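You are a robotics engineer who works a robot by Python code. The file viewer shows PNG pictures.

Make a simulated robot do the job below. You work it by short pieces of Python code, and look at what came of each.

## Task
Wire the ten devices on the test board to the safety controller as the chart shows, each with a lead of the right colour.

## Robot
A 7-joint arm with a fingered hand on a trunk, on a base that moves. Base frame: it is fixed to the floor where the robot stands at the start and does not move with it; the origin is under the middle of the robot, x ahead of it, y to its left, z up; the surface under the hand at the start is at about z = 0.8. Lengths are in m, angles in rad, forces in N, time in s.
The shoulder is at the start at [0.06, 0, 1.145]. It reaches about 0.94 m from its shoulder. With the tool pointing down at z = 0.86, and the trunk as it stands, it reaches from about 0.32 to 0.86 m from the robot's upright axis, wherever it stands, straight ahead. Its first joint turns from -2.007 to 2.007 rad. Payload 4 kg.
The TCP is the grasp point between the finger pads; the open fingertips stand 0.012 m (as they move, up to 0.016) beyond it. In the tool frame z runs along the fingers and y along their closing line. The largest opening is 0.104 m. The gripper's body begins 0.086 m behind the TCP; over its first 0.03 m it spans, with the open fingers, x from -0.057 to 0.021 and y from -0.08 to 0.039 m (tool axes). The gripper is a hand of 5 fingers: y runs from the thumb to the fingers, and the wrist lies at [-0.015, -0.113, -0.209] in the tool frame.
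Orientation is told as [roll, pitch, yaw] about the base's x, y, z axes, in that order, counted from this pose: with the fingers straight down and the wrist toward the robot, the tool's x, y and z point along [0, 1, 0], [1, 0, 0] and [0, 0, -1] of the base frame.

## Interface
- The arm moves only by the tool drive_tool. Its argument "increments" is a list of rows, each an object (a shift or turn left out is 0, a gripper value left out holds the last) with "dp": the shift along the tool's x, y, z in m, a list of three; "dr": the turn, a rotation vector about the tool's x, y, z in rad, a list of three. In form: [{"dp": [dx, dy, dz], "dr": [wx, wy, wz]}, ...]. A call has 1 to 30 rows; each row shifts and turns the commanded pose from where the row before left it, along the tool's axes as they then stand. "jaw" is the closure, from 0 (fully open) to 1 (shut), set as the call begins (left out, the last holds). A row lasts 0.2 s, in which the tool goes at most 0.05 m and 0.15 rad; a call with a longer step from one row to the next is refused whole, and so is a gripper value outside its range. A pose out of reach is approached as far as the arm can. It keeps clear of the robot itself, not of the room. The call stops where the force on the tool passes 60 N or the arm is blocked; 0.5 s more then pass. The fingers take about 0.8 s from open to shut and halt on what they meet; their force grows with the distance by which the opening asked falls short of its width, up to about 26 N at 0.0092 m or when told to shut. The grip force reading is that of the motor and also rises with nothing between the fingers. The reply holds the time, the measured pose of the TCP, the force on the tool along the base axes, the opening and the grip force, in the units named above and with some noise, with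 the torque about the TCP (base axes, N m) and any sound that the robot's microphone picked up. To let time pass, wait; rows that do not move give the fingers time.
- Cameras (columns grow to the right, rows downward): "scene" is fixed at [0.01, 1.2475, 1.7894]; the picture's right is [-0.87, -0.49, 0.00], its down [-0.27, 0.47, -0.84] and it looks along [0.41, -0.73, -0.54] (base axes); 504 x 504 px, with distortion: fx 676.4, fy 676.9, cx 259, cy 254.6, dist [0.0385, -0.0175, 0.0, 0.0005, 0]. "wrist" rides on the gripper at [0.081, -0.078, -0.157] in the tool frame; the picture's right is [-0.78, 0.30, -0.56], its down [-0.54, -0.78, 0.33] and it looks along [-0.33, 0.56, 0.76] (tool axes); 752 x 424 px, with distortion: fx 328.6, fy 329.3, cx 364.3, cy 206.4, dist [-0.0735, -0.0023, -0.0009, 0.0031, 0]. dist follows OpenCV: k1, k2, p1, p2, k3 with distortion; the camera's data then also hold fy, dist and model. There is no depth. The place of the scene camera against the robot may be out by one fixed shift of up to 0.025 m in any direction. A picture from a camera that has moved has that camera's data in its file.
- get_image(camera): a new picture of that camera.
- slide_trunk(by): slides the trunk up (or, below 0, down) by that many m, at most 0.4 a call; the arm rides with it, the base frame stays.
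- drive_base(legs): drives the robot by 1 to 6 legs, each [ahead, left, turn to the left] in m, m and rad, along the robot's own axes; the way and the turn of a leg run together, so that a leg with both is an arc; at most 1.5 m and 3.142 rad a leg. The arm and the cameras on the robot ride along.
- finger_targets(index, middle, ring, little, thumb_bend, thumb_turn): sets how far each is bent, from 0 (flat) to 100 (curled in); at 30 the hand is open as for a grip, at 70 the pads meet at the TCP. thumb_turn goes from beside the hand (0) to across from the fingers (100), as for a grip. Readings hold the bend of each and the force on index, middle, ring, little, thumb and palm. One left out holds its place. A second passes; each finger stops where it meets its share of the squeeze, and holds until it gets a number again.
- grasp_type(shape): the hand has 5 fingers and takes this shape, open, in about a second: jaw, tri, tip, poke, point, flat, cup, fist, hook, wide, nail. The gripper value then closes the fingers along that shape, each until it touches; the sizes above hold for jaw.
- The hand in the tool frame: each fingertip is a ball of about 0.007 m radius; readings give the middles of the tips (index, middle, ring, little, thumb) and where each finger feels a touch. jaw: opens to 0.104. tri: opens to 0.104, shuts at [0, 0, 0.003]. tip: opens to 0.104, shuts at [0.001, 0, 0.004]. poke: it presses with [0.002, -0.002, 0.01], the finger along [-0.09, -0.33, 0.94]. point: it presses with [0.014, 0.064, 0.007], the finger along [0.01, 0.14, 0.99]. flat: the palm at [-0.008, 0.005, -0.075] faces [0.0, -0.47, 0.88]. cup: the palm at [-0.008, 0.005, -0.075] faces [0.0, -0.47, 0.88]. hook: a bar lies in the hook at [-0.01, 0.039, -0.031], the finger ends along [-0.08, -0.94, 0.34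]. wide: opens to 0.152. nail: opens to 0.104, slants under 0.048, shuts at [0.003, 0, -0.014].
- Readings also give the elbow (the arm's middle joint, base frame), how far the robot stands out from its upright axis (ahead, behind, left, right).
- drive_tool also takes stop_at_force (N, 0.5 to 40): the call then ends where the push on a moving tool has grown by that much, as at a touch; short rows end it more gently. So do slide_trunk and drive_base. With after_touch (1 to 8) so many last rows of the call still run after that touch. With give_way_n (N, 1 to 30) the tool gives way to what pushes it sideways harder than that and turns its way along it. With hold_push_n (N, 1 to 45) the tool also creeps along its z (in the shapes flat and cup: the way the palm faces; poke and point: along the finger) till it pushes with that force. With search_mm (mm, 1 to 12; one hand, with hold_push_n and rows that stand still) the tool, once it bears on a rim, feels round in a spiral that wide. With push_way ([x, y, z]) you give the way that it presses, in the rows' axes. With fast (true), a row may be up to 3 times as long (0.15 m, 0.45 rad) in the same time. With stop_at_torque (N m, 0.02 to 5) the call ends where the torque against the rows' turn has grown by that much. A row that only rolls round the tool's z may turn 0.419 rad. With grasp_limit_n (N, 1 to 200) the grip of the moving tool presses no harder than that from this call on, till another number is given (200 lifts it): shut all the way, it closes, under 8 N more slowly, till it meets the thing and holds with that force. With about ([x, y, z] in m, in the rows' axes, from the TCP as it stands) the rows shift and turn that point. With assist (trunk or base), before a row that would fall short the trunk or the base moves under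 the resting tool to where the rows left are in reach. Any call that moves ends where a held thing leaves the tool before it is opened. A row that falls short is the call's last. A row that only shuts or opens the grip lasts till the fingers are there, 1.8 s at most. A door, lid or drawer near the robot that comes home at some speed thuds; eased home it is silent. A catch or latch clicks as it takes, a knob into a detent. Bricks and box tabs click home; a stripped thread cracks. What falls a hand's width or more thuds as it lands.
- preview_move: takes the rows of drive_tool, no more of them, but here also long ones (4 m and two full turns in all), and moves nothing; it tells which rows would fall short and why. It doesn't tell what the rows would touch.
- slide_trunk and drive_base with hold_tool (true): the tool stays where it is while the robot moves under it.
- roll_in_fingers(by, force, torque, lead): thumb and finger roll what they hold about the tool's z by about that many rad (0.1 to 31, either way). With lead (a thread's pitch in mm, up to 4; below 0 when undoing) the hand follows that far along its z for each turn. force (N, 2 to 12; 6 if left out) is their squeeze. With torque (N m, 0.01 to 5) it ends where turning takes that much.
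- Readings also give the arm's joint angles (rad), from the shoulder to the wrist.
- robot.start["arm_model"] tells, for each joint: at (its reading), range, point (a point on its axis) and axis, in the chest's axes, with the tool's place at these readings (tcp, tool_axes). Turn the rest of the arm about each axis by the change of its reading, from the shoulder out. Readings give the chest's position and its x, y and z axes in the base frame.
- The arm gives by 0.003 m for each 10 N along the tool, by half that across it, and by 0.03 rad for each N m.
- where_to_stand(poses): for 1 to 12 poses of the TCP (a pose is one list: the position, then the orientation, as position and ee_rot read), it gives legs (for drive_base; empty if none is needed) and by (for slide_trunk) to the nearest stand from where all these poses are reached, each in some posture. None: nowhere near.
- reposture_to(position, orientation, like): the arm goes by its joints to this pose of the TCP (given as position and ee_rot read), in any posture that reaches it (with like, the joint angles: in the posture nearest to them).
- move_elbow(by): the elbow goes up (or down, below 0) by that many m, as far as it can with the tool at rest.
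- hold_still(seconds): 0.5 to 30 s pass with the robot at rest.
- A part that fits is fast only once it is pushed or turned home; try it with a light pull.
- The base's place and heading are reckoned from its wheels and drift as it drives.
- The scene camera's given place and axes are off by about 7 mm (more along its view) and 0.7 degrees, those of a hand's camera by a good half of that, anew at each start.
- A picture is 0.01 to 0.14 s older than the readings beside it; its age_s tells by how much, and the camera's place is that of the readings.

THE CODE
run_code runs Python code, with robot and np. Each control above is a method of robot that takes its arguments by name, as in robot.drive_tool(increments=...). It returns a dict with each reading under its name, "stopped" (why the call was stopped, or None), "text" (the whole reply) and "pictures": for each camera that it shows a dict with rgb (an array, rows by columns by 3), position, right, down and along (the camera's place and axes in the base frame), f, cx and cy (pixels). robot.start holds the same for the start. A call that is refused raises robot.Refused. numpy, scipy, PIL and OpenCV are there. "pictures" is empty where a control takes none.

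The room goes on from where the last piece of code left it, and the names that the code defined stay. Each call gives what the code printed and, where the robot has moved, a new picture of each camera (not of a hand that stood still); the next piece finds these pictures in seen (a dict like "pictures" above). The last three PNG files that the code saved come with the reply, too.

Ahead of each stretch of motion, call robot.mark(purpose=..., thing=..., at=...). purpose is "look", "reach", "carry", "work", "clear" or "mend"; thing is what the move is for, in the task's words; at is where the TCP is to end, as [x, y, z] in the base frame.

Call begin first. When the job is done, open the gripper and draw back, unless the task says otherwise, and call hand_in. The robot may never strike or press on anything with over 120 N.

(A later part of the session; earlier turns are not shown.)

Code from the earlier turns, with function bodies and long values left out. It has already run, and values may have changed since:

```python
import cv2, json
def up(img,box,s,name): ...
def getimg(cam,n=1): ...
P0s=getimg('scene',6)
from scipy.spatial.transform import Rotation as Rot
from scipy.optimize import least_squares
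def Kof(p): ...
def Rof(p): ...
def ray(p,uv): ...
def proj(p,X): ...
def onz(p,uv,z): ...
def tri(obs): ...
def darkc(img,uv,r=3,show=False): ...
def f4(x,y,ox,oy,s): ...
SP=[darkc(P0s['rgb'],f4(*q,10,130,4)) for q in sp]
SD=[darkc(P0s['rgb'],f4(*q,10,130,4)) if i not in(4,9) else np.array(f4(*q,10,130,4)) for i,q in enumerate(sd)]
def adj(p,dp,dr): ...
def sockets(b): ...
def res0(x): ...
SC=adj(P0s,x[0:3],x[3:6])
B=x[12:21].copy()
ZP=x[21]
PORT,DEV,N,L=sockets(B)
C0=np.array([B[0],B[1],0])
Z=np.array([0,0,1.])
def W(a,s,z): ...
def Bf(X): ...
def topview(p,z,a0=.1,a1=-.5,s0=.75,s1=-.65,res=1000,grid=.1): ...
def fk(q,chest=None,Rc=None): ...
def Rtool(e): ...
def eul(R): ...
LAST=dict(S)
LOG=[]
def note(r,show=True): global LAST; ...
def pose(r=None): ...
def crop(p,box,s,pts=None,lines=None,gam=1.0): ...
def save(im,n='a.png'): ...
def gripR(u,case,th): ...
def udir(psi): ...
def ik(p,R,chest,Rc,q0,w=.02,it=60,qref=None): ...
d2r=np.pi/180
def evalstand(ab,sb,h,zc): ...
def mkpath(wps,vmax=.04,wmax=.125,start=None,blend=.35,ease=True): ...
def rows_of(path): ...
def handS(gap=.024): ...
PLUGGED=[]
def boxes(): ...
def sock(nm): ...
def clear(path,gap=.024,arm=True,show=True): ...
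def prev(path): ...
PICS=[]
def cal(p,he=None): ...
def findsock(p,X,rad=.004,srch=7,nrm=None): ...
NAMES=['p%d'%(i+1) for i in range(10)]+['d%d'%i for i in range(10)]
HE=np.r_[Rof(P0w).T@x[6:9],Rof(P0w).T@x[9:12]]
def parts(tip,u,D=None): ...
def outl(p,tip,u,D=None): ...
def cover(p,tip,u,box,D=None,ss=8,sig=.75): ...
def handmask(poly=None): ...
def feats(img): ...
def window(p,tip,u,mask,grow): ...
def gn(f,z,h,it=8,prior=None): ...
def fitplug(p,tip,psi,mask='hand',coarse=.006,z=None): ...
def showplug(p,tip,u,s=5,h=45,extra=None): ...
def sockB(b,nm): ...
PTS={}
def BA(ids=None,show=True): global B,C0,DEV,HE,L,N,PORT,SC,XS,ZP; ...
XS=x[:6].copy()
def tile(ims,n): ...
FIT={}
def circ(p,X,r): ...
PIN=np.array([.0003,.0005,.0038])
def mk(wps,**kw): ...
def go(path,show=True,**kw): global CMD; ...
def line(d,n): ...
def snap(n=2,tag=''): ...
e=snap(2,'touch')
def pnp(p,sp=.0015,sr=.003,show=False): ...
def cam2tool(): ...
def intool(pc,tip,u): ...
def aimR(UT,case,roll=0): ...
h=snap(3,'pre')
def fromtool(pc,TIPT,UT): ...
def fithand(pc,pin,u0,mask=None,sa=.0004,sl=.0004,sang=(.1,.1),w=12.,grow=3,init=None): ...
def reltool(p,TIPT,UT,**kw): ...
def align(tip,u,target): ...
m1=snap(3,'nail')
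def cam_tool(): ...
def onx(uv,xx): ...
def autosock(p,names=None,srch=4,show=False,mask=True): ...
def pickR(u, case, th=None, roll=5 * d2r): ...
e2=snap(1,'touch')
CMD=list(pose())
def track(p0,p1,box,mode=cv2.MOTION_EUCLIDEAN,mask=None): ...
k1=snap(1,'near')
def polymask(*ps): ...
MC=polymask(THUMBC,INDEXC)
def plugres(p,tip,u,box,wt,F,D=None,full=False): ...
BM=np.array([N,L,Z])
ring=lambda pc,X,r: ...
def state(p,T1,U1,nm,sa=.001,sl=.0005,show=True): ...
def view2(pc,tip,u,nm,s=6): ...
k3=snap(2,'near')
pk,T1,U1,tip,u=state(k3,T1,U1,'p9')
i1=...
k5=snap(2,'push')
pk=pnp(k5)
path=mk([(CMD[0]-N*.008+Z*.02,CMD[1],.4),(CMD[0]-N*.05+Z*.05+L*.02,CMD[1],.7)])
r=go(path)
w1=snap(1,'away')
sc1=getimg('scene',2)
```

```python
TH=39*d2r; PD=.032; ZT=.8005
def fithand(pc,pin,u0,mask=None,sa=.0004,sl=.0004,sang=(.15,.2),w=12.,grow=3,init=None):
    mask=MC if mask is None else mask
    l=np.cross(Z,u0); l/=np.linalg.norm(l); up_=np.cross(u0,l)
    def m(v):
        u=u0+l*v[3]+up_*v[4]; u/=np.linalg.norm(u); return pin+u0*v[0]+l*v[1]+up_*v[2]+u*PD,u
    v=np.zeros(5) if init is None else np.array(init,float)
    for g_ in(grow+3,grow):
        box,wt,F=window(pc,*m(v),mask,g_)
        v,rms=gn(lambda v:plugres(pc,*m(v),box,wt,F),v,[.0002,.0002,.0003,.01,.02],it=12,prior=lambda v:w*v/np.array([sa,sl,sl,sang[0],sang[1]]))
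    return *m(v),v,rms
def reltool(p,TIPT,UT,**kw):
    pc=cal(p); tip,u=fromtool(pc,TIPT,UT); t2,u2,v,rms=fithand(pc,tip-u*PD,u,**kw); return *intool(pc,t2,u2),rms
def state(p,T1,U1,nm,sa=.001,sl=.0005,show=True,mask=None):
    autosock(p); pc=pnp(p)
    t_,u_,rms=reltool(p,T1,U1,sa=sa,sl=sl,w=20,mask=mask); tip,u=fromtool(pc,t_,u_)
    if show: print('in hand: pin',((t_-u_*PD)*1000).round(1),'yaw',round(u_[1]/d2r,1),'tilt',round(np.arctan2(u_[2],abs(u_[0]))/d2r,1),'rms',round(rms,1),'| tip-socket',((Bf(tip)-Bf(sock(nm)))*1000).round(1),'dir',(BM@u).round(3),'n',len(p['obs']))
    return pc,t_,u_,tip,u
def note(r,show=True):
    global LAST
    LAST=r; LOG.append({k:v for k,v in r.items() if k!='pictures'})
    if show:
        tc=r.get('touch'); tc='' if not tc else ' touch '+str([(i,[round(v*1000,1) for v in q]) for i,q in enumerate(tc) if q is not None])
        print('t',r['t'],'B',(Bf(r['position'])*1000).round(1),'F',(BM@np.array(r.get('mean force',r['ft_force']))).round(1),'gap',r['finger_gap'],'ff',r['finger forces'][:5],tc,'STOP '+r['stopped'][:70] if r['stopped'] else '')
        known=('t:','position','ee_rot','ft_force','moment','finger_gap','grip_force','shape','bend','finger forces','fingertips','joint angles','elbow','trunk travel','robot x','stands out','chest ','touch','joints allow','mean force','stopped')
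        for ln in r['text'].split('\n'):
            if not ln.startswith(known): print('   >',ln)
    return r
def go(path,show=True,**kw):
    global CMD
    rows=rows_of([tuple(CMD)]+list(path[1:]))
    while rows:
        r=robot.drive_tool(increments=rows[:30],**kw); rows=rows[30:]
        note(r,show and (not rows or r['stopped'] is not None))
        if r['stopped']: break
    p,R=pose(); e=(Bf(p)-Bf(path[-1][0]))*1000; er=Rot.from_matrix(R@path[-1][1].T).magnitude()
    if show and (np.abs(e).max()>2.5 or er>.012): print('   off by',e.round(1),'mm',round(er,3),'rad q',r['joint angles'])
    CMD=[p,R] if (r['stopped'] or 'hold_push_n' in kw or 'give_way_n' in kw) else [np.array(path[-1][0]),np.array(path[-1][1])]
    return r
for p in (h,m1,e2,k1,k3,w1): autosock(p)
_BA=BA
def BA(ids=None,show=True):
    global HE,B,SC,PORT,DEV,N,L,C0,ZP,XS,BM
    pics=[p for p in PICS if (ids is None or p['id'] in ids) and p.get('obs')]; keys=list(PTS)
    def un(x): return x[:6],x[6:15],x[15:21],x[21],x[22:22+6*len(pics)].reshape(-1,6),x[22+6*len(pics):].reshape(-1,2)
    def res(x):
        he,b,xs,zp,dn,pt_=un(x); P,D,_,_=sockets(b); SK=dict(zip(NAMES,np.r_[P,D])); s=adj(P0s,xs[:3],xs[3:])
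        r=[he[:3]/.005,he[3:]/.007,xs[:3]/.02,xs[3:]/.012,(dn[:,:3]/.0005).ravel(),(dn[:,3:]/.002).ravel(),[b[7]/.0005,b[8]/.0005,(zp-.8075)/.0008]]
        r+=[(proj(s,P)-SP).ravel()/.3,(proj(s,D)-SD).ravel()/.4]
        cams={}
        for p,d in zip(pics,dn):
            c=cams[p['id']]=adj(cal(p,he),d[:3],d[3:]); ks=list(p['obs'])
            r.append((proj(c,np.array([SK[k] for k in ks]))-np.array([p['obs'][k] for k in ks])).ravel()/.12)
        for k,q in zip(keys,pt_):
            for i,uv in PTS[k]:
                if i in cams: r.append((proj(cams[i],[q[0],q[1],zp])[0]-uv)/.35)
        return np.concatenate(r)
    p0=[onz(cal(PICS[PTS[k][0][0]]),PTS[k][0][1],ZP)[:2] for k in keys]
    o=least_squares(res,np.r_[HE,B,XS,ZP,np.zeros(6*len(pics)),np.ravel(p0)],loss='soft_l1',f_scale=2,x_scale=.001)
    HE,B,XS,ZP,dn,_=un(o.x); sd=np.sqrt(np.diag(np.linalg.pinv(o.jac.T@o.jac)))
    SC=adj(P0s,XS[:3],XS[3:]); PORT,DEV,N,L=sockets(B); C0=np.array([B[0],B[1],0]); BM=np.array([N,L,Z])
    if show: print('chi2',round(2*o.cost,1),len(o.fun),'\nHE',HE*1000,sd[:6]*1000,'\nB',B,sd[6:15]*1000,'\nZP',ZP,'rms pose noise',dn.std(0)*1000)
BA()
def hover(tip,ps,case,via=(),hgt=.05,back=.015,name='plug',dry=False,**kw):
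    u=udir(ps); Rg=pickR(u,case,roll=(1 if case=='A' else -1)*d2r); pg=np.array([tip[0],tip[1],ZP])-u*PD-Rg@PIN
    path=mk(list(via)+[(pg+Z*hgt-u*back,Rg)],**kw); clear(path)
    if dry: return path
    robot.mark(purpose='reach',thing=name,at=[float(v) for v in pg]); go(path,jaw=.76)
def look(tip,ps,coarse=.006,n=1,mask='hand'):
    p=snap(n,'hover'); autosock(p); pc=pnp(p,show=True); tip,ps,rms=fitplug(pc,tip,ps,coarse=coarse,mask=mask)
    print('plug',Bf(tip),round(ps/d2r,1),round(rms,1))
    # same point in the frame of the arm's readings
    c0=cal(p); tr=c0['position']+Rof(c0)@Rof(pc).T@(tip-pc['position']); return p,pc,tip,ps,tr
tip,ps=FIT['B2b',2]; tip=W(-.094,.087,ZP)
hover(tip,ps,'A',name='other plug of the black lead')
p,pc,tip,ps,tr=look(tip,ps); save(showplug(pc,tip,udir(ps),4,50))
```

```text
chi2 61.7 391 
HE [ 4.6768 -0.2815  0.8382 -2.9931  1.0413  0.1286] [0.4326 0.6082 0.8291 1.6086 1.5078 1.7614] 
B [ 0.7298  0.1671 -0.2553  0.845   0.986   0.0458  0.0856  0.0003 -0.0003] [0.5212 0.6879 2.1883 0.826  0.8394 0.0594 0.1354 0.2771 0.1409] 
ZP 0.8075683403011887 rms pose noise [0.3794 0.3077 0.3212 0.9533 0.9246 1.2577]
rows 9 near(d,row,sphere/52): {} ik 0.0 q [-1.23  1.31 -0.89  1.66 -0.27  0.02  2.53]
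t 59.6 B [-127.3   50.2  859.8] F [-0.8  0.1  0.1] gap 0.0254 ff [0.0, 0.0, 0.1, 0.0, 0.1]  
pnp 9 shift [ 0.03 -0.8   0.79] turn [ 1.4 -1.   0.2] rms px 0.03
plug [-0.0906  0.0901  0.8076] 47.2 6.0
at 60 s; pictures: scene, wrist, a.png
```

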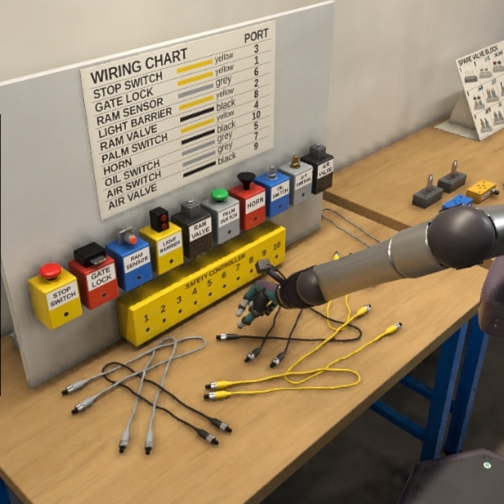

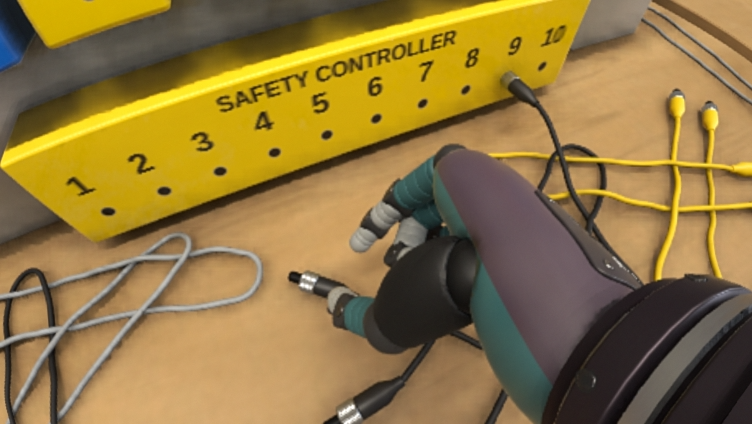

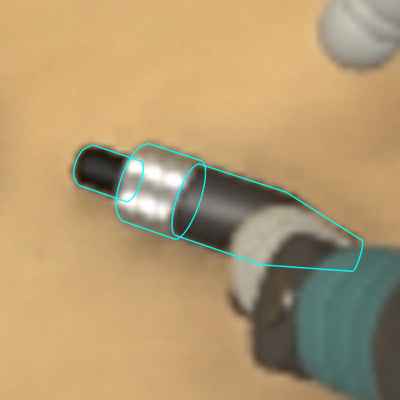

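```python
def descend(tr,ps,case,roll=None,th=None):
    u=udir(ps); Rg=pickR(u,case,th=th,roll=(1 if case=='A' else -1)*d2r if roll is None else roll); pg=tr-u*PD-Rg@PIN
    pg=pg+Z*.002   # nails meet the table about here
    path=mk([(pg+Z*.022,Rg,.6),(pg+Z*.004,Rg,.4)]); clear(path); go(path,show=False)
    r=go(line(-Z*.009,7),stop_at_force=2.); return r
def pinch(limit=6,push=3):
    global CMD
    dn=[float(v) for v in CMD[1].T@(-Z)]
    r=note(robot.drive_tool(increments=[{'dp':[0,0,0]}]*6,jaw=1,grasp_limit_n=limit,hold_push_n=push,push_way=dn)); CMD=list(pose()); print('   tips',np.array(r['fingertips'])[[0,4]].ravel()*1000); return r
def nominal(case):
    u=np.array([np.cos(TH)*(1 if case=='A' else -1),0,np.sin(TH)]); return np.array([0,-.0004,.0042])+u*PD,u
def inhand(p,T1,U1,mask=None,sa=.002,sl=.0007):
    t_,u_,rms=reltool(p,T1,U1,sa=sa,sl=sl,w=20,mask=mask); print('in hand: pin',((t_-u_*PD)*1000).round(1),'yaw',round(u_[1]/d2r,1),'tilt',round(np.arctan2(u_[2],abs(u_[0]))/d2r,1),'rms',round(rms,1)); return t_,u_
descend(tr,ps,'A'); pa=snap(1,'touch'); pinch(); pb=snap(1,'closed')
r=go(line(Z*.010,2)); print(np.array(r['fingertips'])[[0,4]].ravel()*1000); pc_=snap(1,'lift')
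for p in(pb,pc_): T1,U1=inhand(p,*nominal('A'))
save(tile([crop(p,(290,220,390,320),4,gam=.8) for p in(pa,pb,pc_)],3))
```

```text
rows 5 near(d,row,sphere/52): {'table': (0.005, 5, 7)} ik 0.0 q [-1.2   1.45 -0.88  1.5  -0.01  0.09  2.39]
t 62.6 B [-114.9   65.3  811.9] F [0.5 1.2 1.8] gap 0.026 ff [1.3, 0.0, 0.0, 0.1, 0.0]  touch [(0, [-5.8, 20.3, 11.0])] STOP stopped in row 5: the force on the tool changed by as much as was aske
   off by [-0.2 -0.1  5.5] mm 0.006 rad q [-1.199, 1.445, -0.873, 1.508, -0.112, 0.082, 2.482]
t 65.2 B [-116.2   65.8  813.4] F [-0.3 -0.8  3.7] gap 0.0079 ff [6.4, 0.0, 0.1, 0.1, 7.2]  touch [(0, [1.5, 6.3, 4.9]), (4, [-1.1, -9.7, 5.1])] 
   tips [  0.6   9.8   3.9   0.3 -15.1   3. ]
t 66.1 B [-116.1   66.2  819.7] F [0.4 0.7 0.3] gap 0.0097 ff [3.1, 0.0, 0.1, 0.0, 2.9]  touch [(0, [0.9, 5.9, 5.4]), (4, [-1.7, -9.2, 4.3])] 
   off by [ 0.1  0.4 -3.7] mm 0.001 rad q [-1.203, 1.422, -0.873, 1.52, -0.113, 0.087, 2.468]
[  1.3  10.8   5.3   0.3 -14.5   2.2]
in hand: pin [ 0.4 -2.4  5.7] yaw -0.1 tilt 39.0 rms 6.1
in hand: pin [-0.1 -2.1  5.5] yaw -4.3 tilt 34.2 rms 6.6
at 66 s; pictures: scene, wrist, a.png
```

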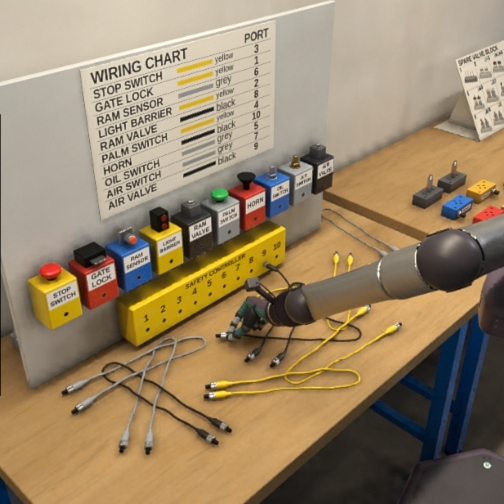

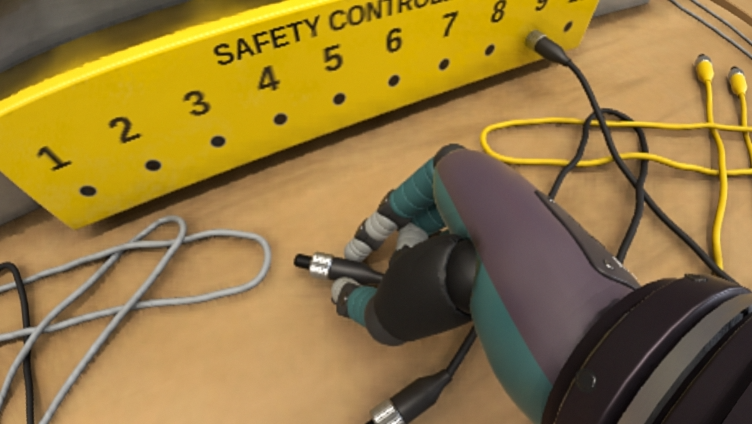

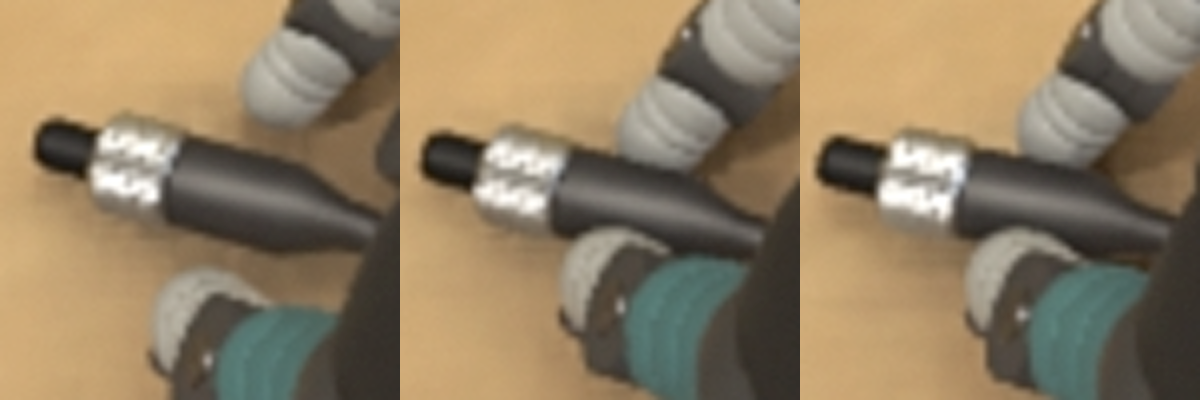

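```python
fr=[pc_]
def rep(r): print('      tips',(np.array(r['fingertips'])[[0,4]].ravel()*1000).round(1))
r=note(robot.hold_still(seconds=1.5)); rep(r); fr.append(snap(1,'t'))
for i in range(3):
    r=note(robot.drive_tool(increments=[{'dp':[0,0,0]}]*4,jaw=1,grasp_limit_n=10)); rep(r); fr.append(snap(1,'t'))
    if r['stopped'] or r['finger_gap']<.004: break
for p in fr[1:]:
    T1,U1=inhand(p,T1,U1,sa=.001,sl=.0005)
save(tile([crop(p,(290,220,390,320),3,gam=.8) for p in fr],5))
```

```text
t 67.6 B [-116.    66.2  819.8] F [ 0.  -0.1 -0.2] gap 0.0102 ff [3.3, 0.0, 0.0, 0.1, 3.3]  touch [(0, [-0.2, 4.6, 3.6]), (4, [-1.5, -9.2, 4.3])] 
      tips [  0.6   9.7   4.2  -0.1 -15.2   3.2]
t 68.5 B [-116.    66.2  819.8] F [-0.2 -0.2  0.1] gap 0.0096 ff [4.3, 0.0, 0.0, 0.1, 4.0]  touch [(0, [1.3, 6.5, 4.8]), (4, [0.3, -8.3, 4.4])] 
      tips [  1.2  10.6   3.3   0.8 -15.1   3. ]
t 69.4 B [-116.    66.2  819.8] F [-0.2 -0.1 -0.2] gap 0.0096 ff [4.4, 0.1, 0.0, 0.0, 4.1]  touch [(0, [0.7, 6.1, 5.7]), (4, [-0.2, -9.9, 3.8])] 
      tips [  1.2  10.6   3.3   0.8 -15.1   3. ]
t 70.3 B [-116.    66.2  819.8] F [ 0.2  0.3 -0.3] gap 0.0096 ff [4.3, 0.0, 0.0, 0.1, 4.1]  touch [(0, [1.6, 6.4, 4.6]), (4, [-0.2, -8.6, 4.1])] 
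      tips [  1.2  10.6   3.3   0.8 -15.1   3. ]
in hand: pin [-0.  -2.6  5.7] yaw -2.8 tilt 35.9 rms 6.8
in hand: pin [ 0.3 -2.3  6. ] yaw 0.4 tilt 36.8 rms 6.3
in hand: pin [ 0.3 -2.3  6. ] yaw 0.1 tilt 36.3 rms 6.9
in hand: pin [ 0.4 -2.4  5.9] yaw 0.3 tilt 36.6 rms 6.8
at 70 s; pictures: scene, wrist, a.png
```

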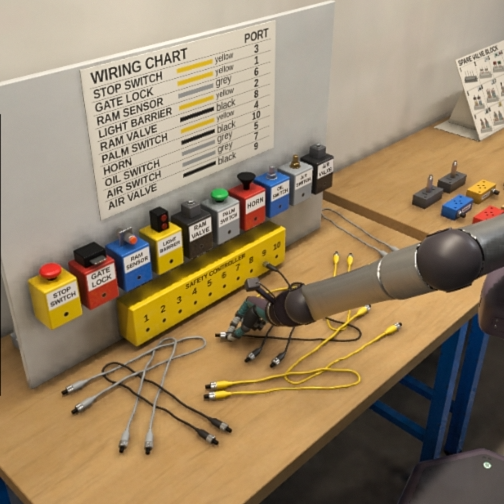

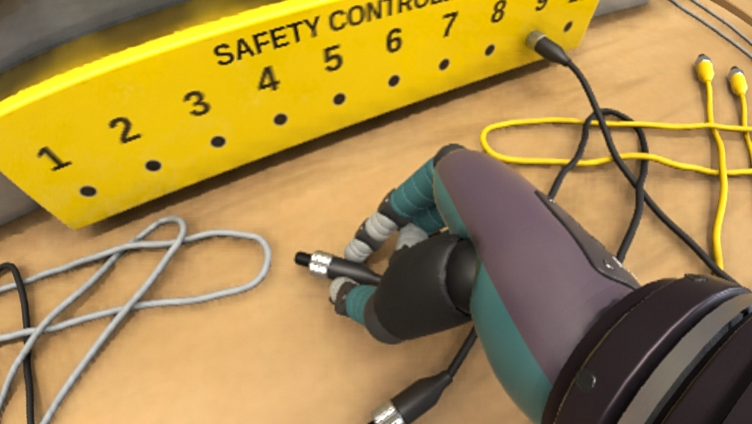

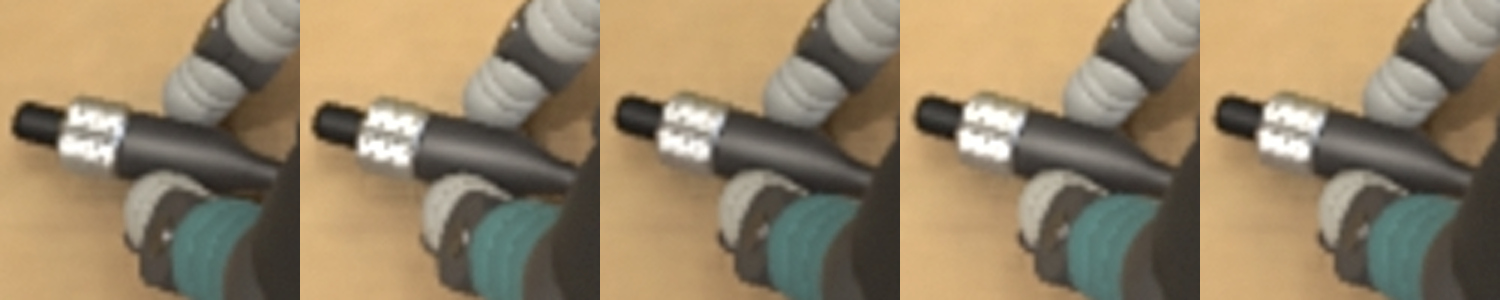

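```python
def findsock(p,X,rad=.0046,srch=4):
    img=p['rgb'].astype(float); g=img[...,0]*.5+img[...,1]*.5
    c=proj(p,X)[0]; A=np.array([proj(p,X+L*rad)[0]-c,proj(p,X+Z*rad)[0]-c]).T; Ai=np.linalg.inv(A)
    h=int(np.abs(A).sum(1).max()*1.4+3); H_,W_=g.shape
    if not(h+1<c[0]<W_-h-2 and h+1<c[1]<H_-h-2): return None
    ss=4; hh=h+srch+2; u0,v0=int(round(c[0])),int(round(c[1])); pad=np.pad(g,80,mode='edge'); w=pad[v0+80-hh:v0+81+hh,u0+80-hh:u0+81+hh]
    yy,xx=np.mgrid[-hh:hh+1,-hh:hh+1].astype(float); fy,fx=(np.mgrid[0:(2*hh+1)*ss,0:(2*hh+1)*ss]+.5)/ss-.5-hh
    def disc(du,dv,sc,sig=.65,grow=0):
        q=np.stack([fx-du,fy-dv],-1)@Ai.T; r=np.linalg.norm(q,axis=-1)+1e-9; gr=np.linalg.norm((q/r[...,None])@Ai,axis=-1)+1e-9
        m=np.clip(.5-((r-sc)/gr-grow)*ss,0,1).astype(np.float32)
        return cv2.GaussianBlur(cv2.resize(m,(2*hh+1,2*hh+1),interpolation=cv2.INTER_AREA),(0,0),sig)
    def lin(z,wt):
        d0=disc(z[0],z[1],z[2]); d1=disc(z[0],z[1],z[2]*1.15); M=np.stack([1-d1,d0,d1-d0,(1-d1)*xx,(1-d1)*yy],-1).reshape(-1,5)*wt.reshape(-1,1)
        y=(w*wt).ravel(); reg=np.diag([0,0,1e-3,1e-6,1e-6]); co=np.linalg.solve(M.T@M+reg+1e-9*np.eye(5),M.T@y); return M@co-y,co,y
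    best=(-1e18,None); wt0=disc(0,0,1.15,.8,2.2); D0=disc(0,0,1); D1=disc(0,0,1.15)
    M=np.stack([1-D1,D0,D1-D0,(1-D1)*xx,(1-D1)*yy],-1).reshape(-1,5)*wt0.reshape(-1,1); Mi=np.linalg.pinv(M); M0=np.stack([xx*0+1,xx,yy],-1).reshape(-1,3)*wt0.reshape(-1,1); M0i=np.linalg.pinv(M0)
    for du in range(-srch,srch+1):
        for dv in range(-srch,srch+1):
            y=(pad[v0+dv+80-hh:v0+dv+81+hh,u0+du+80-hh:u0+du+81+hh]*wt0).ravel(); co=Mi@y
            sc=1-np.sum((M@co-y)**2)/(np.sum((M0@(M0i@y)-y)**2)+30)-(1 if co[1]>co[0]+8 or co[2]<co[1] else 0)
            if sc>best[0]: best=(sc,(du,dv))
    z=np.array([*best[1],1.],float)
    for k in range(2):
        wt=disc(z[0],z[1],1.15,.8,2.2); z=least_squares(lambda z:np.r_[lin(z,wt)[0],(z[2]-1)*100],z,diff_step=None,x_scale=[1,1,.1],max_nfev=15,jac=lambda z:np.stack([(np.r_[lin(z+e,wt)[0],(z[2]+e[2]-1)*100]-np.r_[lin(z-e,wt)[0],(z[2]-e[2]-1)*100])/(2*e.sum()) for e in np.diag([.15,.15,.02])],1)).x
    r,co,y=lin(z,wt); M0=np.stack([xx*0+1,xx,yy],-1).reshape(-1,3)*wt.reshape(-1,1); v=np.sum((M0@np.linalg.lstsq(M0,y,rcond=None)[0]-y)**2)
    return np.array([u0+z[0],v0+z[1]]),co[:3],np.sqrt(r@r/np.sum(wt**2)),z[2],1-r@r/(v+30)
def autosock(p,names=None,srch=4,show=False,mask=True,cam=None):
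    pc=cam or cal(p); p['obs']={}; s=''; hm=cv2.dilate(handmask().astype(np.uint8),np.ones((13,13)))
    for nm in names or NAMES:
        if nm in PLUGGED: continue
        X=sock(nm); d=X-pc['position']; dist=np.linalg.norm(d); d/=dist
        if d@pc['along']<.55 or d@N<.12 or dist<.13: continue
        c_=proj(pc,X)[0]
        if not(0<c_[0]<751 and 0<c_[1]<423) or (mask and hm[int(c_[1]),int(c_[0])]): continue
        f=findsock(pc,X,srch=srch)
        if f is None: continue
        ok=f[4]>(.93 if nm not in('d4','d9') else .75) and .88<f[3]<1.12
        s+='%s%s %s q%.2f s%.2f| '%(nm,'' if ok else '(x)',(f[0]-c_).round(1),f[4],f[3])
        if ok: p['obs'][nm]=f[0]
    if show: print(p['tag'],s)
    return p['obs']
sv=PLUGGED[:]; PLUGGED[:]=[]
for p in (PICS[1],k1,w1): o_=dict(p['obs']); autosock(p,show=True); print({k:(p['obs'][k]-o_[k]).round(2) for k in o_ if k in p['obs']}); p['obs']=o_
PLUGGED[:]=sv
def aimR(UT,case,roll=0,th=None):
    R=gripR(N,case,TH if th is None else th); v=R@UT; ax=np.cross(v,N); R=Rot.from_rotvec(ax/np.linalg.norm(ax)*np.arcsin(np.linalg.norm(ax))).as_matrix()@R
    return Rot.from_rotvec(N*roll).as_matrix()@R
def slerp(Ra,Rb,f): return Ra@Rot.from_rotvec(Rot.from_matrix(Ra.T@Rb).as_rotvec()*f).as_matrix()
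Ri=aimR(U1,'A'); pi_=sock('d9')-Ri@T1
path=mk([(CMD[0]+Z*.06-N*.02-L*.02,CMD[1],.6),(W(-.13,-.27,.96),slerp(CMD[1],Ri,.8),.9),(pi_-N*.045,Ri,.7),(pi_-N*.014,Ri,.4)]); clear(path,.012); prev(path)
robot.mark(purpose='carry',thing='black lead to the AIR VALVE',at=[float(v) for v in pi_+N*.011])
r=go(path,grasp_limit_n=13)
k1=snap(1,'near'); autosock(k1,show=True); pk,T1,U1,tip,u=state(k1,T1,U1,'d9'); save(view2(pk,tip,u,'d9'))
```

```text
mid p1 [0.7 0.2] q0.99 s0.99| p2 [0.7 0.2] q0.99 s0.96| p3 [0.7 0.3] q0.99 s0.96| p4 [0.7 0.3] q0.98 s0.93| p5 [0.7 0.4] q0.98 s0.95| p6 [0.6 0.4] q0.98 s0.96| p7 [0.6 0.4] q0.98 s0.92| p8 [0.6 0.6] q0.99 s0.96| d3 [1.  0.3] q0.99 s0.96| d4 [0.7 0.3] q0.88 s0.96| d5 [0.8 0.5] q0.99 s0.91| d6(x) [0.7 0.7] q0.98 s0.86| d9(x) [0.4 0.8] q0.62 s0.91| 
{'p1': array([-0.02, -0.02]), 'p2': array([0.02, 0.03]), 'p3': array([0.01, 0.02]), 'p4': array([0.  , 0.03]), 'p5': array([0.02, 0.02]), 'p6': array([0.02, 0.05]), 'p7': array([0.01, 0.01]), 'p8': array([-0.01, -0.01]), 'd3': array([0., 0.]), 'd5': array([-0.  ,  0.01])}
near p8 [ 1.1 -0.4] q0.99 s0.95| p9 [ 1.  -0.1] q0.99 s0.94| p10 [ 0.9 -0.2] q0.98 s0.97| 
{'p8': array([0.  , 0.02]), 'p10': array([0.01, 0.01])}
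away p7 [-0.  -1.3] q0.99 s0.96| p8 [-0.2 -1.3] q0.99 s0.96| p9(x) [-2.5  5.1] q0.37 s0.83| p10 [-0.3 -1.3] q0.98 s0.97| d6 [-0.2 -0.5] q0.97 s0.97| d7(x) [-0.3 -0.5] q0.87 s0.93| 
{'p7': array([ 0.01, -0.01]), 'p8': array([-0.01,  0.02]), 'p10': array([-0.03,  0.04])}
rows 21 near(d,row,sphere/52): {'table': (0.013, 0, 7)} ik 0.0 q [-0.63  0.96 -1.03  1.85 -0.05  0.24  2.12]
preview: every row is in reach
fingertips at the last pose, as now bent (base frame): [[0.582, -0.208, 0.985], [0.545, -0.184, 1.028], [0.527, -0.177, 1.024], [0.515, -0.173, 1.021], [0.588, -0.183, 0.986]]
t 73.4 B [-132.7 -216.7  946.2] F [-0.7  0.6  0. ] gap 0.0 ff [0.1, 0.1, 0.0, 0.0, 0.0]  STOP stopped in row 14: the held thing left the tool; the commanded pose is
   > heard: thud
   off by [-83.2 171.4 -44.3] mm 0.267 rad q [-1.114, 1.042, -1.04, 2.054, -0.063, 0.15, 2.344]
near p7 [ 1.6 -0.2] q0.99 s0.96| p8 [ 1.4 -0.2] q0.99 s0.95| p10 [ 1.1 -0.2] q0.99 s0.95| d6 [1.7 1.1] q0.98 s0.95| d7 [1.3 0.7] q0.94 s0.97| d8 [0.9 0.4] q0.99 s0.93| d9 [0.9 0.2] q0.81 s0.96| 
in hand: pin [-2.9 -2.7  3.8] yaw 4.5 tilt 8.6 rms 9.9 | tip-socket [-104.6  175.5  -30.4] dir [0.868 0.157 0.471] n 7
at 73 s; pictures: scene, wrist, a.png
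```

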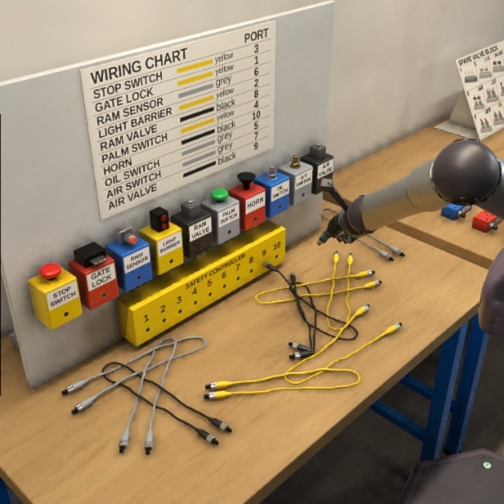

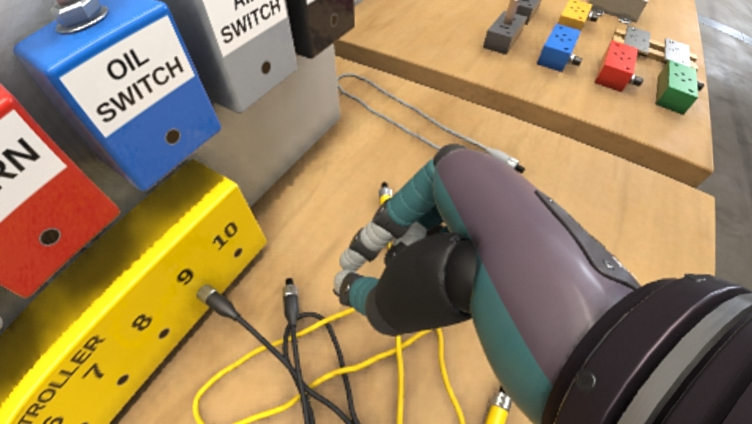

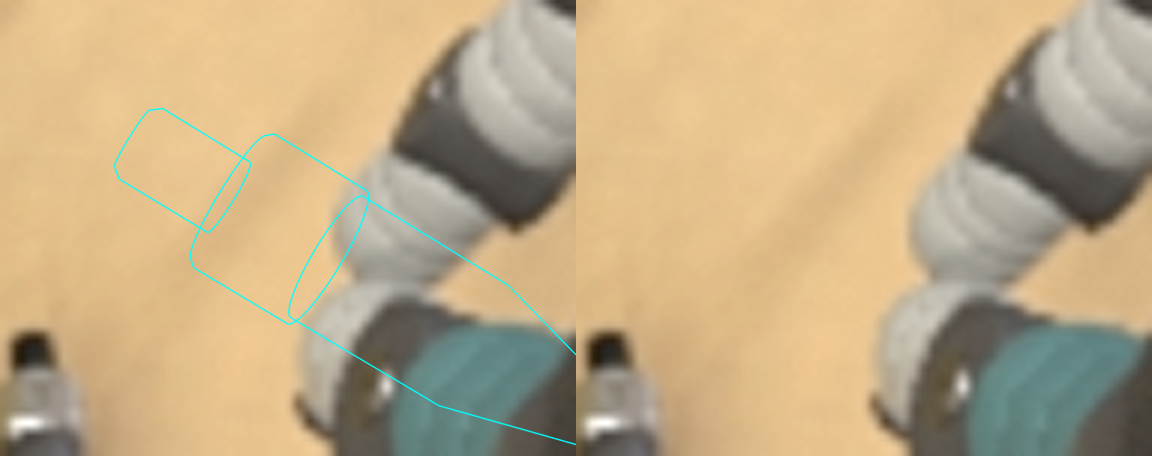

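```python
def sceneview(a0=.05,a1=-.45,s0=.5,s1=-.58,res=1000,n=2,grid=.1):
    global SCN
    SCN=dict(SC,rgb=getimg('scene',n)['rgb']); return topview(SCN,ZP-.004,a0=a0,a1=a1,s0=s0,s1=s1,res=res,grid=grid)
save(sceneview(a0=.05,a1=-.42,s0=.15,s1=-.45,res=2000,n=3,grid=.05))
pk=pnp(k1,show=True)
save(topview(pk,ZP,a0=.01,a1=-.2,s0=-.05,s1=-.3,res=3000,grid=.05),'b.png')
# was the plug lying higher at the second pinch?
for P_,msk in((e2,handmask()),(pa,handmask()),(e,handmask())):
    pc=pnp(P_); tip,u=fromtool(pc,*nominal('A')); ps=np.arctan2(u@L,u@N); tip,ps,rms=fitplug(pc,tip,ps,mask=msk,coarse=.003)
    t2,u2,v,rms=fithand(pc,tip-udir(ps)*PD,udir(ps),mask=msk,sa=.01,sl=.01,w=5); print(P_['id'],Bf(tip),v[:3]*1000,v[3:]/d2r,rms,intool(pc,tip-udir(ps)*.029,u)[0]*1000)
```

```text
pnp 7 shift [ 0.7  -0.38  0.92] turn [3.3 0.2 1. ] rms px 0.1
9 [-0.0006 -0.1724  0.8076] [-0.2089  0.4347  1.4184] [-1.8439 -6.0116] 3.5635507181579493 [-2.161   1.862   5.9084]
24 [-0.0916  0.0912  0.8076] [ 1.0722 -1.3571 -3.1668] [0.7119 1.6136] 5.76211434423878 [1.7138 0.1599 7.3402]
4 [-0.068   0.0523  0.8076] [ 0.8775 -1.2917 -3.0138] [0.5774 1.27  ] 5.826174692354192 [-0.1402  1.2255  6.3067]
at 73 s; pictures: a.png, b.png
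```

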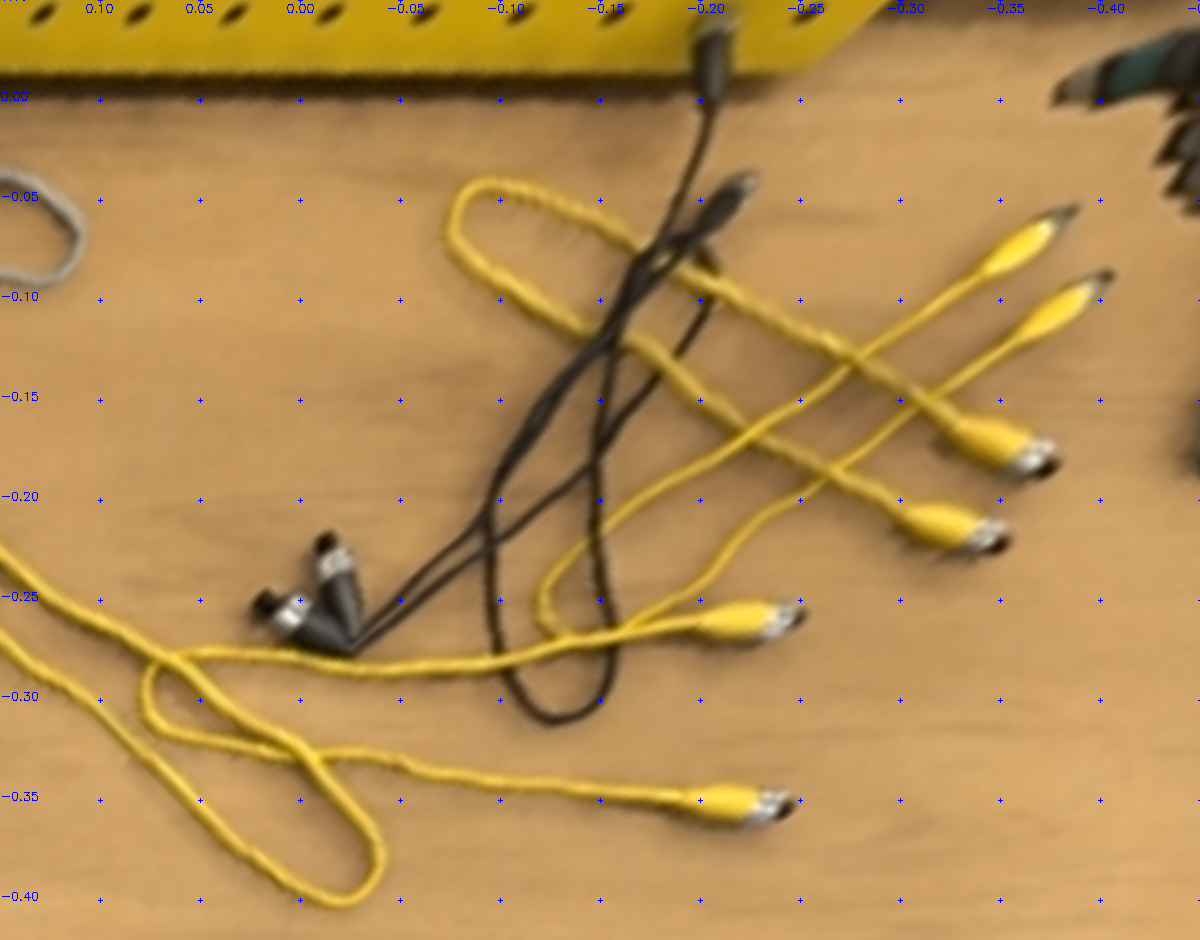

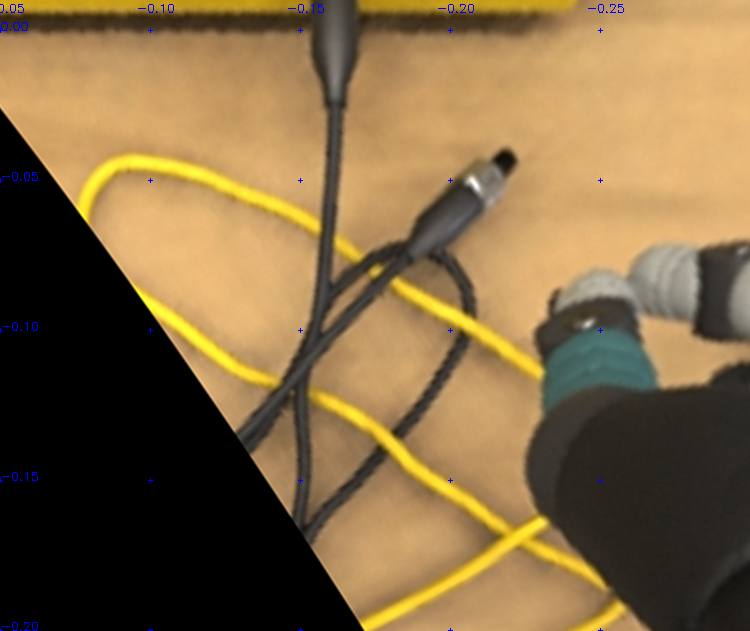

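```python
tip,ps,rms=fitplug(pk,W(-.04,-.221,ZP),-42*d2r,coarse=.003); print(Bf(tip),ps/d2r,rms); B2b=(tip,ps)
t2,u2,v,rms=fithand(pk,tip-udir(ps)*PD,udir(ps),mask=handmask(),sa=.01,sl=.002,w=5); print(v[:3]*1000,v[3:]/d2r,rms)
SHAPE='nail'
def handS(gap=.024):
    g=gap/2+.007; Sx=[]
    def seg(a,b,r0,r1,n):
        for f in np.linspace(0,1,n): Sx.append(list(np.array(a)*(1-f)+np.array(b)*f)+[r0*(1-f)+r1*f])
    if SHAPE=='tip':
        seg((0,-g,.004),(0,-g-.012,-.04),.007,.010,4); seg((0,-g-.012,-.05),(0,-.025,-.095),.012,.018,3)
        seg((0,g,.004),(.003,g+.02,-.035),.007,.01,4); seg((.003,g+.02,-.035),(.008,.042,-.075),.01,.012,3)
    else:
        seg((.002,-g,-.014),(.002,-g-.025,-.027),.0075,.010,4); seg((.002,-g-.022,-.05),(0,-.028,-.095),.012,.018,3)
        seg((.001,g,-.013),(.002,g+.026,-.04),.0065,.01,4); seg((.002,g+.026,-.04),(.008,.042,-.075),.01,.012,3)
    for xx,dz in((-.01,0),(-.027,-.006),(-.043,-.016)):
        seg((xx,.003,-.030+dz),(xx,.03,-.035+dz),.008,.009,3); seg((xx,.03,-.035+dz),(xx,.035,-.075),.009,.011,3)
    for xx in(.003,-.018,-.04): seg((xx,.025,-.085),(xx*.7-.005,-.055,-.125),.018,.024,5)
    Sx+= [[-.015,-.06,-.14,.045],[-.015,-.085,-.175,.04],[-.015,-.113,-.209,.052],[.081,-.083,-.168,.025],[.05,-.08,-.16,.022]]
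    return np.array(Sx)
PIN=np.array([.0015,0,-.014]); TH=46*d2r
for pp in(-42,-30):
    u=udir(pp*d2r); Rg=pickR(u,'B',roll=0); pg=tip-udir(ps)*PD-Rg@PIN
    path=mk([(CMD[0]-N*.04,slerp(CMD[1],Rg,.35)),(pg+Z*.06-u*.03,Rg),(pg+Z*.001,Rg)]); clear(path,.028); prev(path)
Ri=gripR(N,'B',TH); 
for nm in('d9','d0','p1','p10'): print(nm); prev([tuple(CMD),(pg+Z*.06,Rg),(sock(nm)-N*.021-Ri@PIN,Ri)])
ct=cam_tool(); uB=np.array([-np.cos(TH),0,np.sin(TH)]); save(showplug(ct,PIN+uB*PD,uB,5,60))
```

```text
[-0.0417 -0.2207  0.8076] -46.13768503126709 8.604795608299966
[-2.9511 -2.2765 11.7575] [  2.6877 -12.5124] 8.074416146598885
rows 23 near(d,row,sphere/52): {'table': (0.0, 23, 0), 'p9': (-0.01, 23, 18)} ik 0.0 q [-0.88  1.55 -0.96  1.79 -0.07 -0.63  0.28]
preview: every row is in reach
fingertips at the last pose, as now bent (base frame): [[0.63, -0.015, 0.794], [0.607, 0.005, 0.838], [0.607, -0.002, 0.855], [0.608, -0.004, 0.867], [0.619, -0.023, 0.796]]
rows 25 near(d,row,sphere/52): {'table': (0.0, 25, 0), 'p9': (-0.009, 24, 16)} ik 0.0 q [-0.73  1.46 -0.86  1.82 -0.16 -0.86  0.04]
preview: every row is in reach
fingertips at the last pose, as now bent (base frame): [[0.631, -0.012, 0.794], [0.604, 0.002, 0.838], [0.606, -0.004, 0.855], [0.608, -0.007, 0.867], [0.622, -0.023, 0.796]]
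d9
preview: every row is in reach
fingertips at the last pose, as now bent (base frame): [[0.627, -0.2, 0.971], [0.596, -0.2, 1.015], [0.601, -0.205, 1.031], [0.604, -0.207, 1.044], [0.624, -0.214, 0.973]]
d0
preview: would fall short: row 2 (row 2: joint 4 at its end (1 is at the shoulder); short by 0.068 m and 0.052 rad; no clear posture reaches the last pose from here; it does with the base 0.2 m ahead and 0.0 to the left; with assist the robot looks for a place from which the rows are in reach)
fingertips at the last pose, as now bent (base frame): [[0.818, 0.547, 0.976], [0.787, 0.546, 1.02], [0.793, 0.542, 1.036], [0.795, 0.54, 1.049], [0.816, 0.533, 0.978]]
p1
preview: every row is in reach
fingertips at the last pose, as now bent (base frame): [[0.774, 0.374, 0.833], [0.743, 0.374, 0.877], [0.748, 0.369, 0.894], [0.751, 0.367, 0.907], [0.771, 0.361, 0.835]]
p10
preview: every row is in reach
fingertips at the last pose, as now bent (base frame): [[0.672, -0.025, 0.831], [0.641, -0.025, 0.875], [0.646, -0.03, 0.891], [0.649, -0.031, 0.904], [0.669, -0.038, 0.833]]
at 73 s; pictures: scene, wrist, a.png
```

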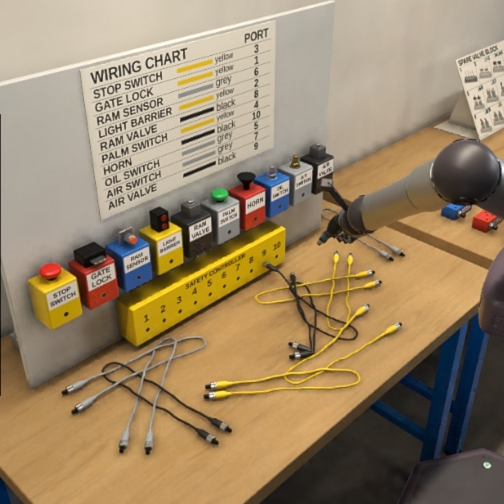

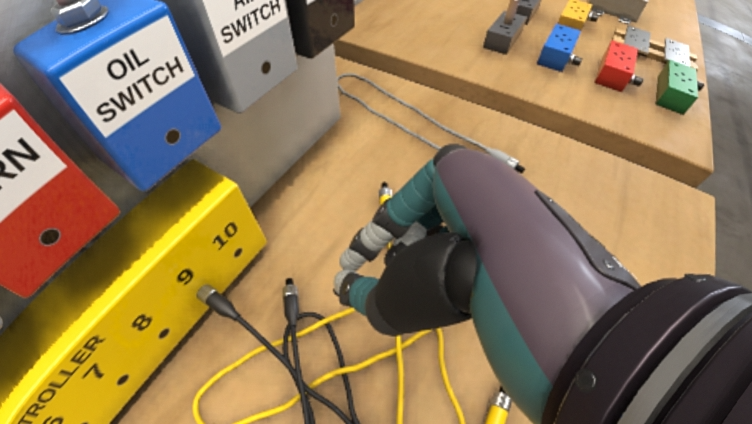

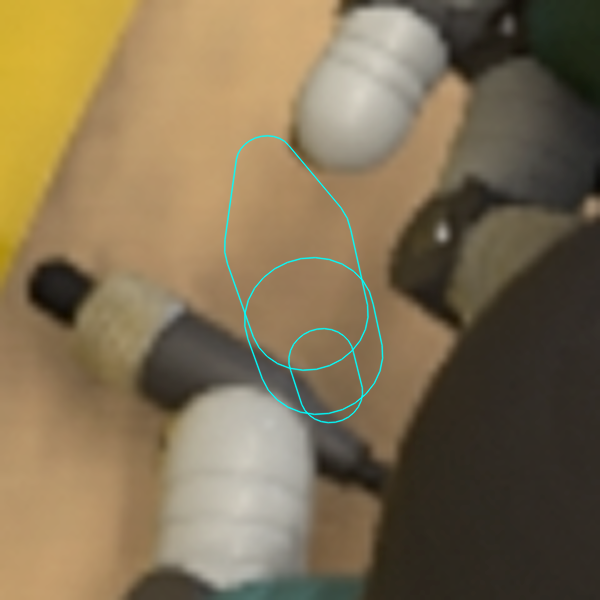

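```python
SHAPE='tip'; PIN=np.array([.0003,-.0005,.0035]); TH=36*d2r
tip,ps=B2b
u=udir(-33*d2r); Rg=pickR(u,'A',roll=1*d2r); pg=tip-udir(ps)*PD-Rg@PIN+Z*.005
path=mk([(pg+Z*.05-u*.012,Rg,.7)]); clear(path+[(pg,Rg)],.028); prev(path+[(pg,Rg)])
robot.mark(purpose='mend',thing='dropped plug of the black lead',at=[float(v) for v in pg])
go(path,jaw=.72)
p=snap(2,'hover'); autosock(p,show=True); pc=pnp(p,show=True)
def fit2(views,pin,u0,masks,sp=.01):
    l=np.cross(Z,u0); l/=np.linalg.norm(l); up_=np.cross(u0,l)
    def m(v):
        u=u0+l*v[3]+up_*v[4]; u/=np.linalg.norm(u); return pin+u0*v[0]+l*v[1]+up_*v[2]+u*PD,u
    best=None
    for dz in(0,.003,.006):
        v=np.array([0,0,dz,0,-dz/.02]); o_=views[0]['position']; d=(pin-o_)/(pin-o_)[2]*dz; v[0]=d@u0; v[1]=d@l
        for g_ in(7,3):
            ws=[window(pc,*m(v),k,g_) for pc,k in zip(views,masks)]
            v,rms=gn(lambda v:np.concatenate([plugres(pc,*m(v),*w) for pc,w in zip(views,ws)]),v,[.0003,.0003,.0003,.015,.02],it=12,prior=lambda v:5*v/np.array([sp,sp,sp,.3,.3]))
        if best is None or rms<best[1]: best=(v,rms)
    return *m(best[0]),*best
t2,u2,v,rms=fit2([pk,pc],tip-udir(ps)*PD,udir(ps),[handmask()]*2); print(Bf(t2),Bf(t2-u2*PD),BM@u2,rms)
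save(np.concatenate([showplug(pc,t2,u2,5,50),showplug(pk,t2,u2,5,50)],1))
```

```text
rows 13 near(d,row,sphere/52): {'dev': (0.025, 13, 50), 'table': (0.004, 13, 7), 'p9': (-0.006, 13, 2)} ik 0.0036 q [-0.66  1.44 -0.72  1.11 -0.    1.15  2.97]
preview: every row is in reach
fingertips at the last pose, as now bent (base frame): [[0.617, -0.011, 0.812], [0.596, 0.023, 0.847], [0.587, 0.038, 0.844], [0.579, 0.048, 0.843], [0.626, 0.0, 0.812]]
t 76.3 B [ -75.  -188.3  864.5] F [-0.   0.8  0. ] gap 0.0271 ff [0.0, 0.1, 0.0, 0.0, 0.1]  
hover p10 [ 1.6 -0.5] q0.98 s0.97| d7(x) [6.2 2.5] q0.90 s0.96| 
pnp 1 shift [0.8  0.15 0.17] turn [-0.1 -0.6  0.3] rms px 0.0
[-0.0411 -0.2202  0.8044] [-0.0638 -0.1989  0.8117] [ 0.7115 -0.6639 -0.2302] 6.097581849576286
at 76 s; pictures: scene, wrist, a.png
```

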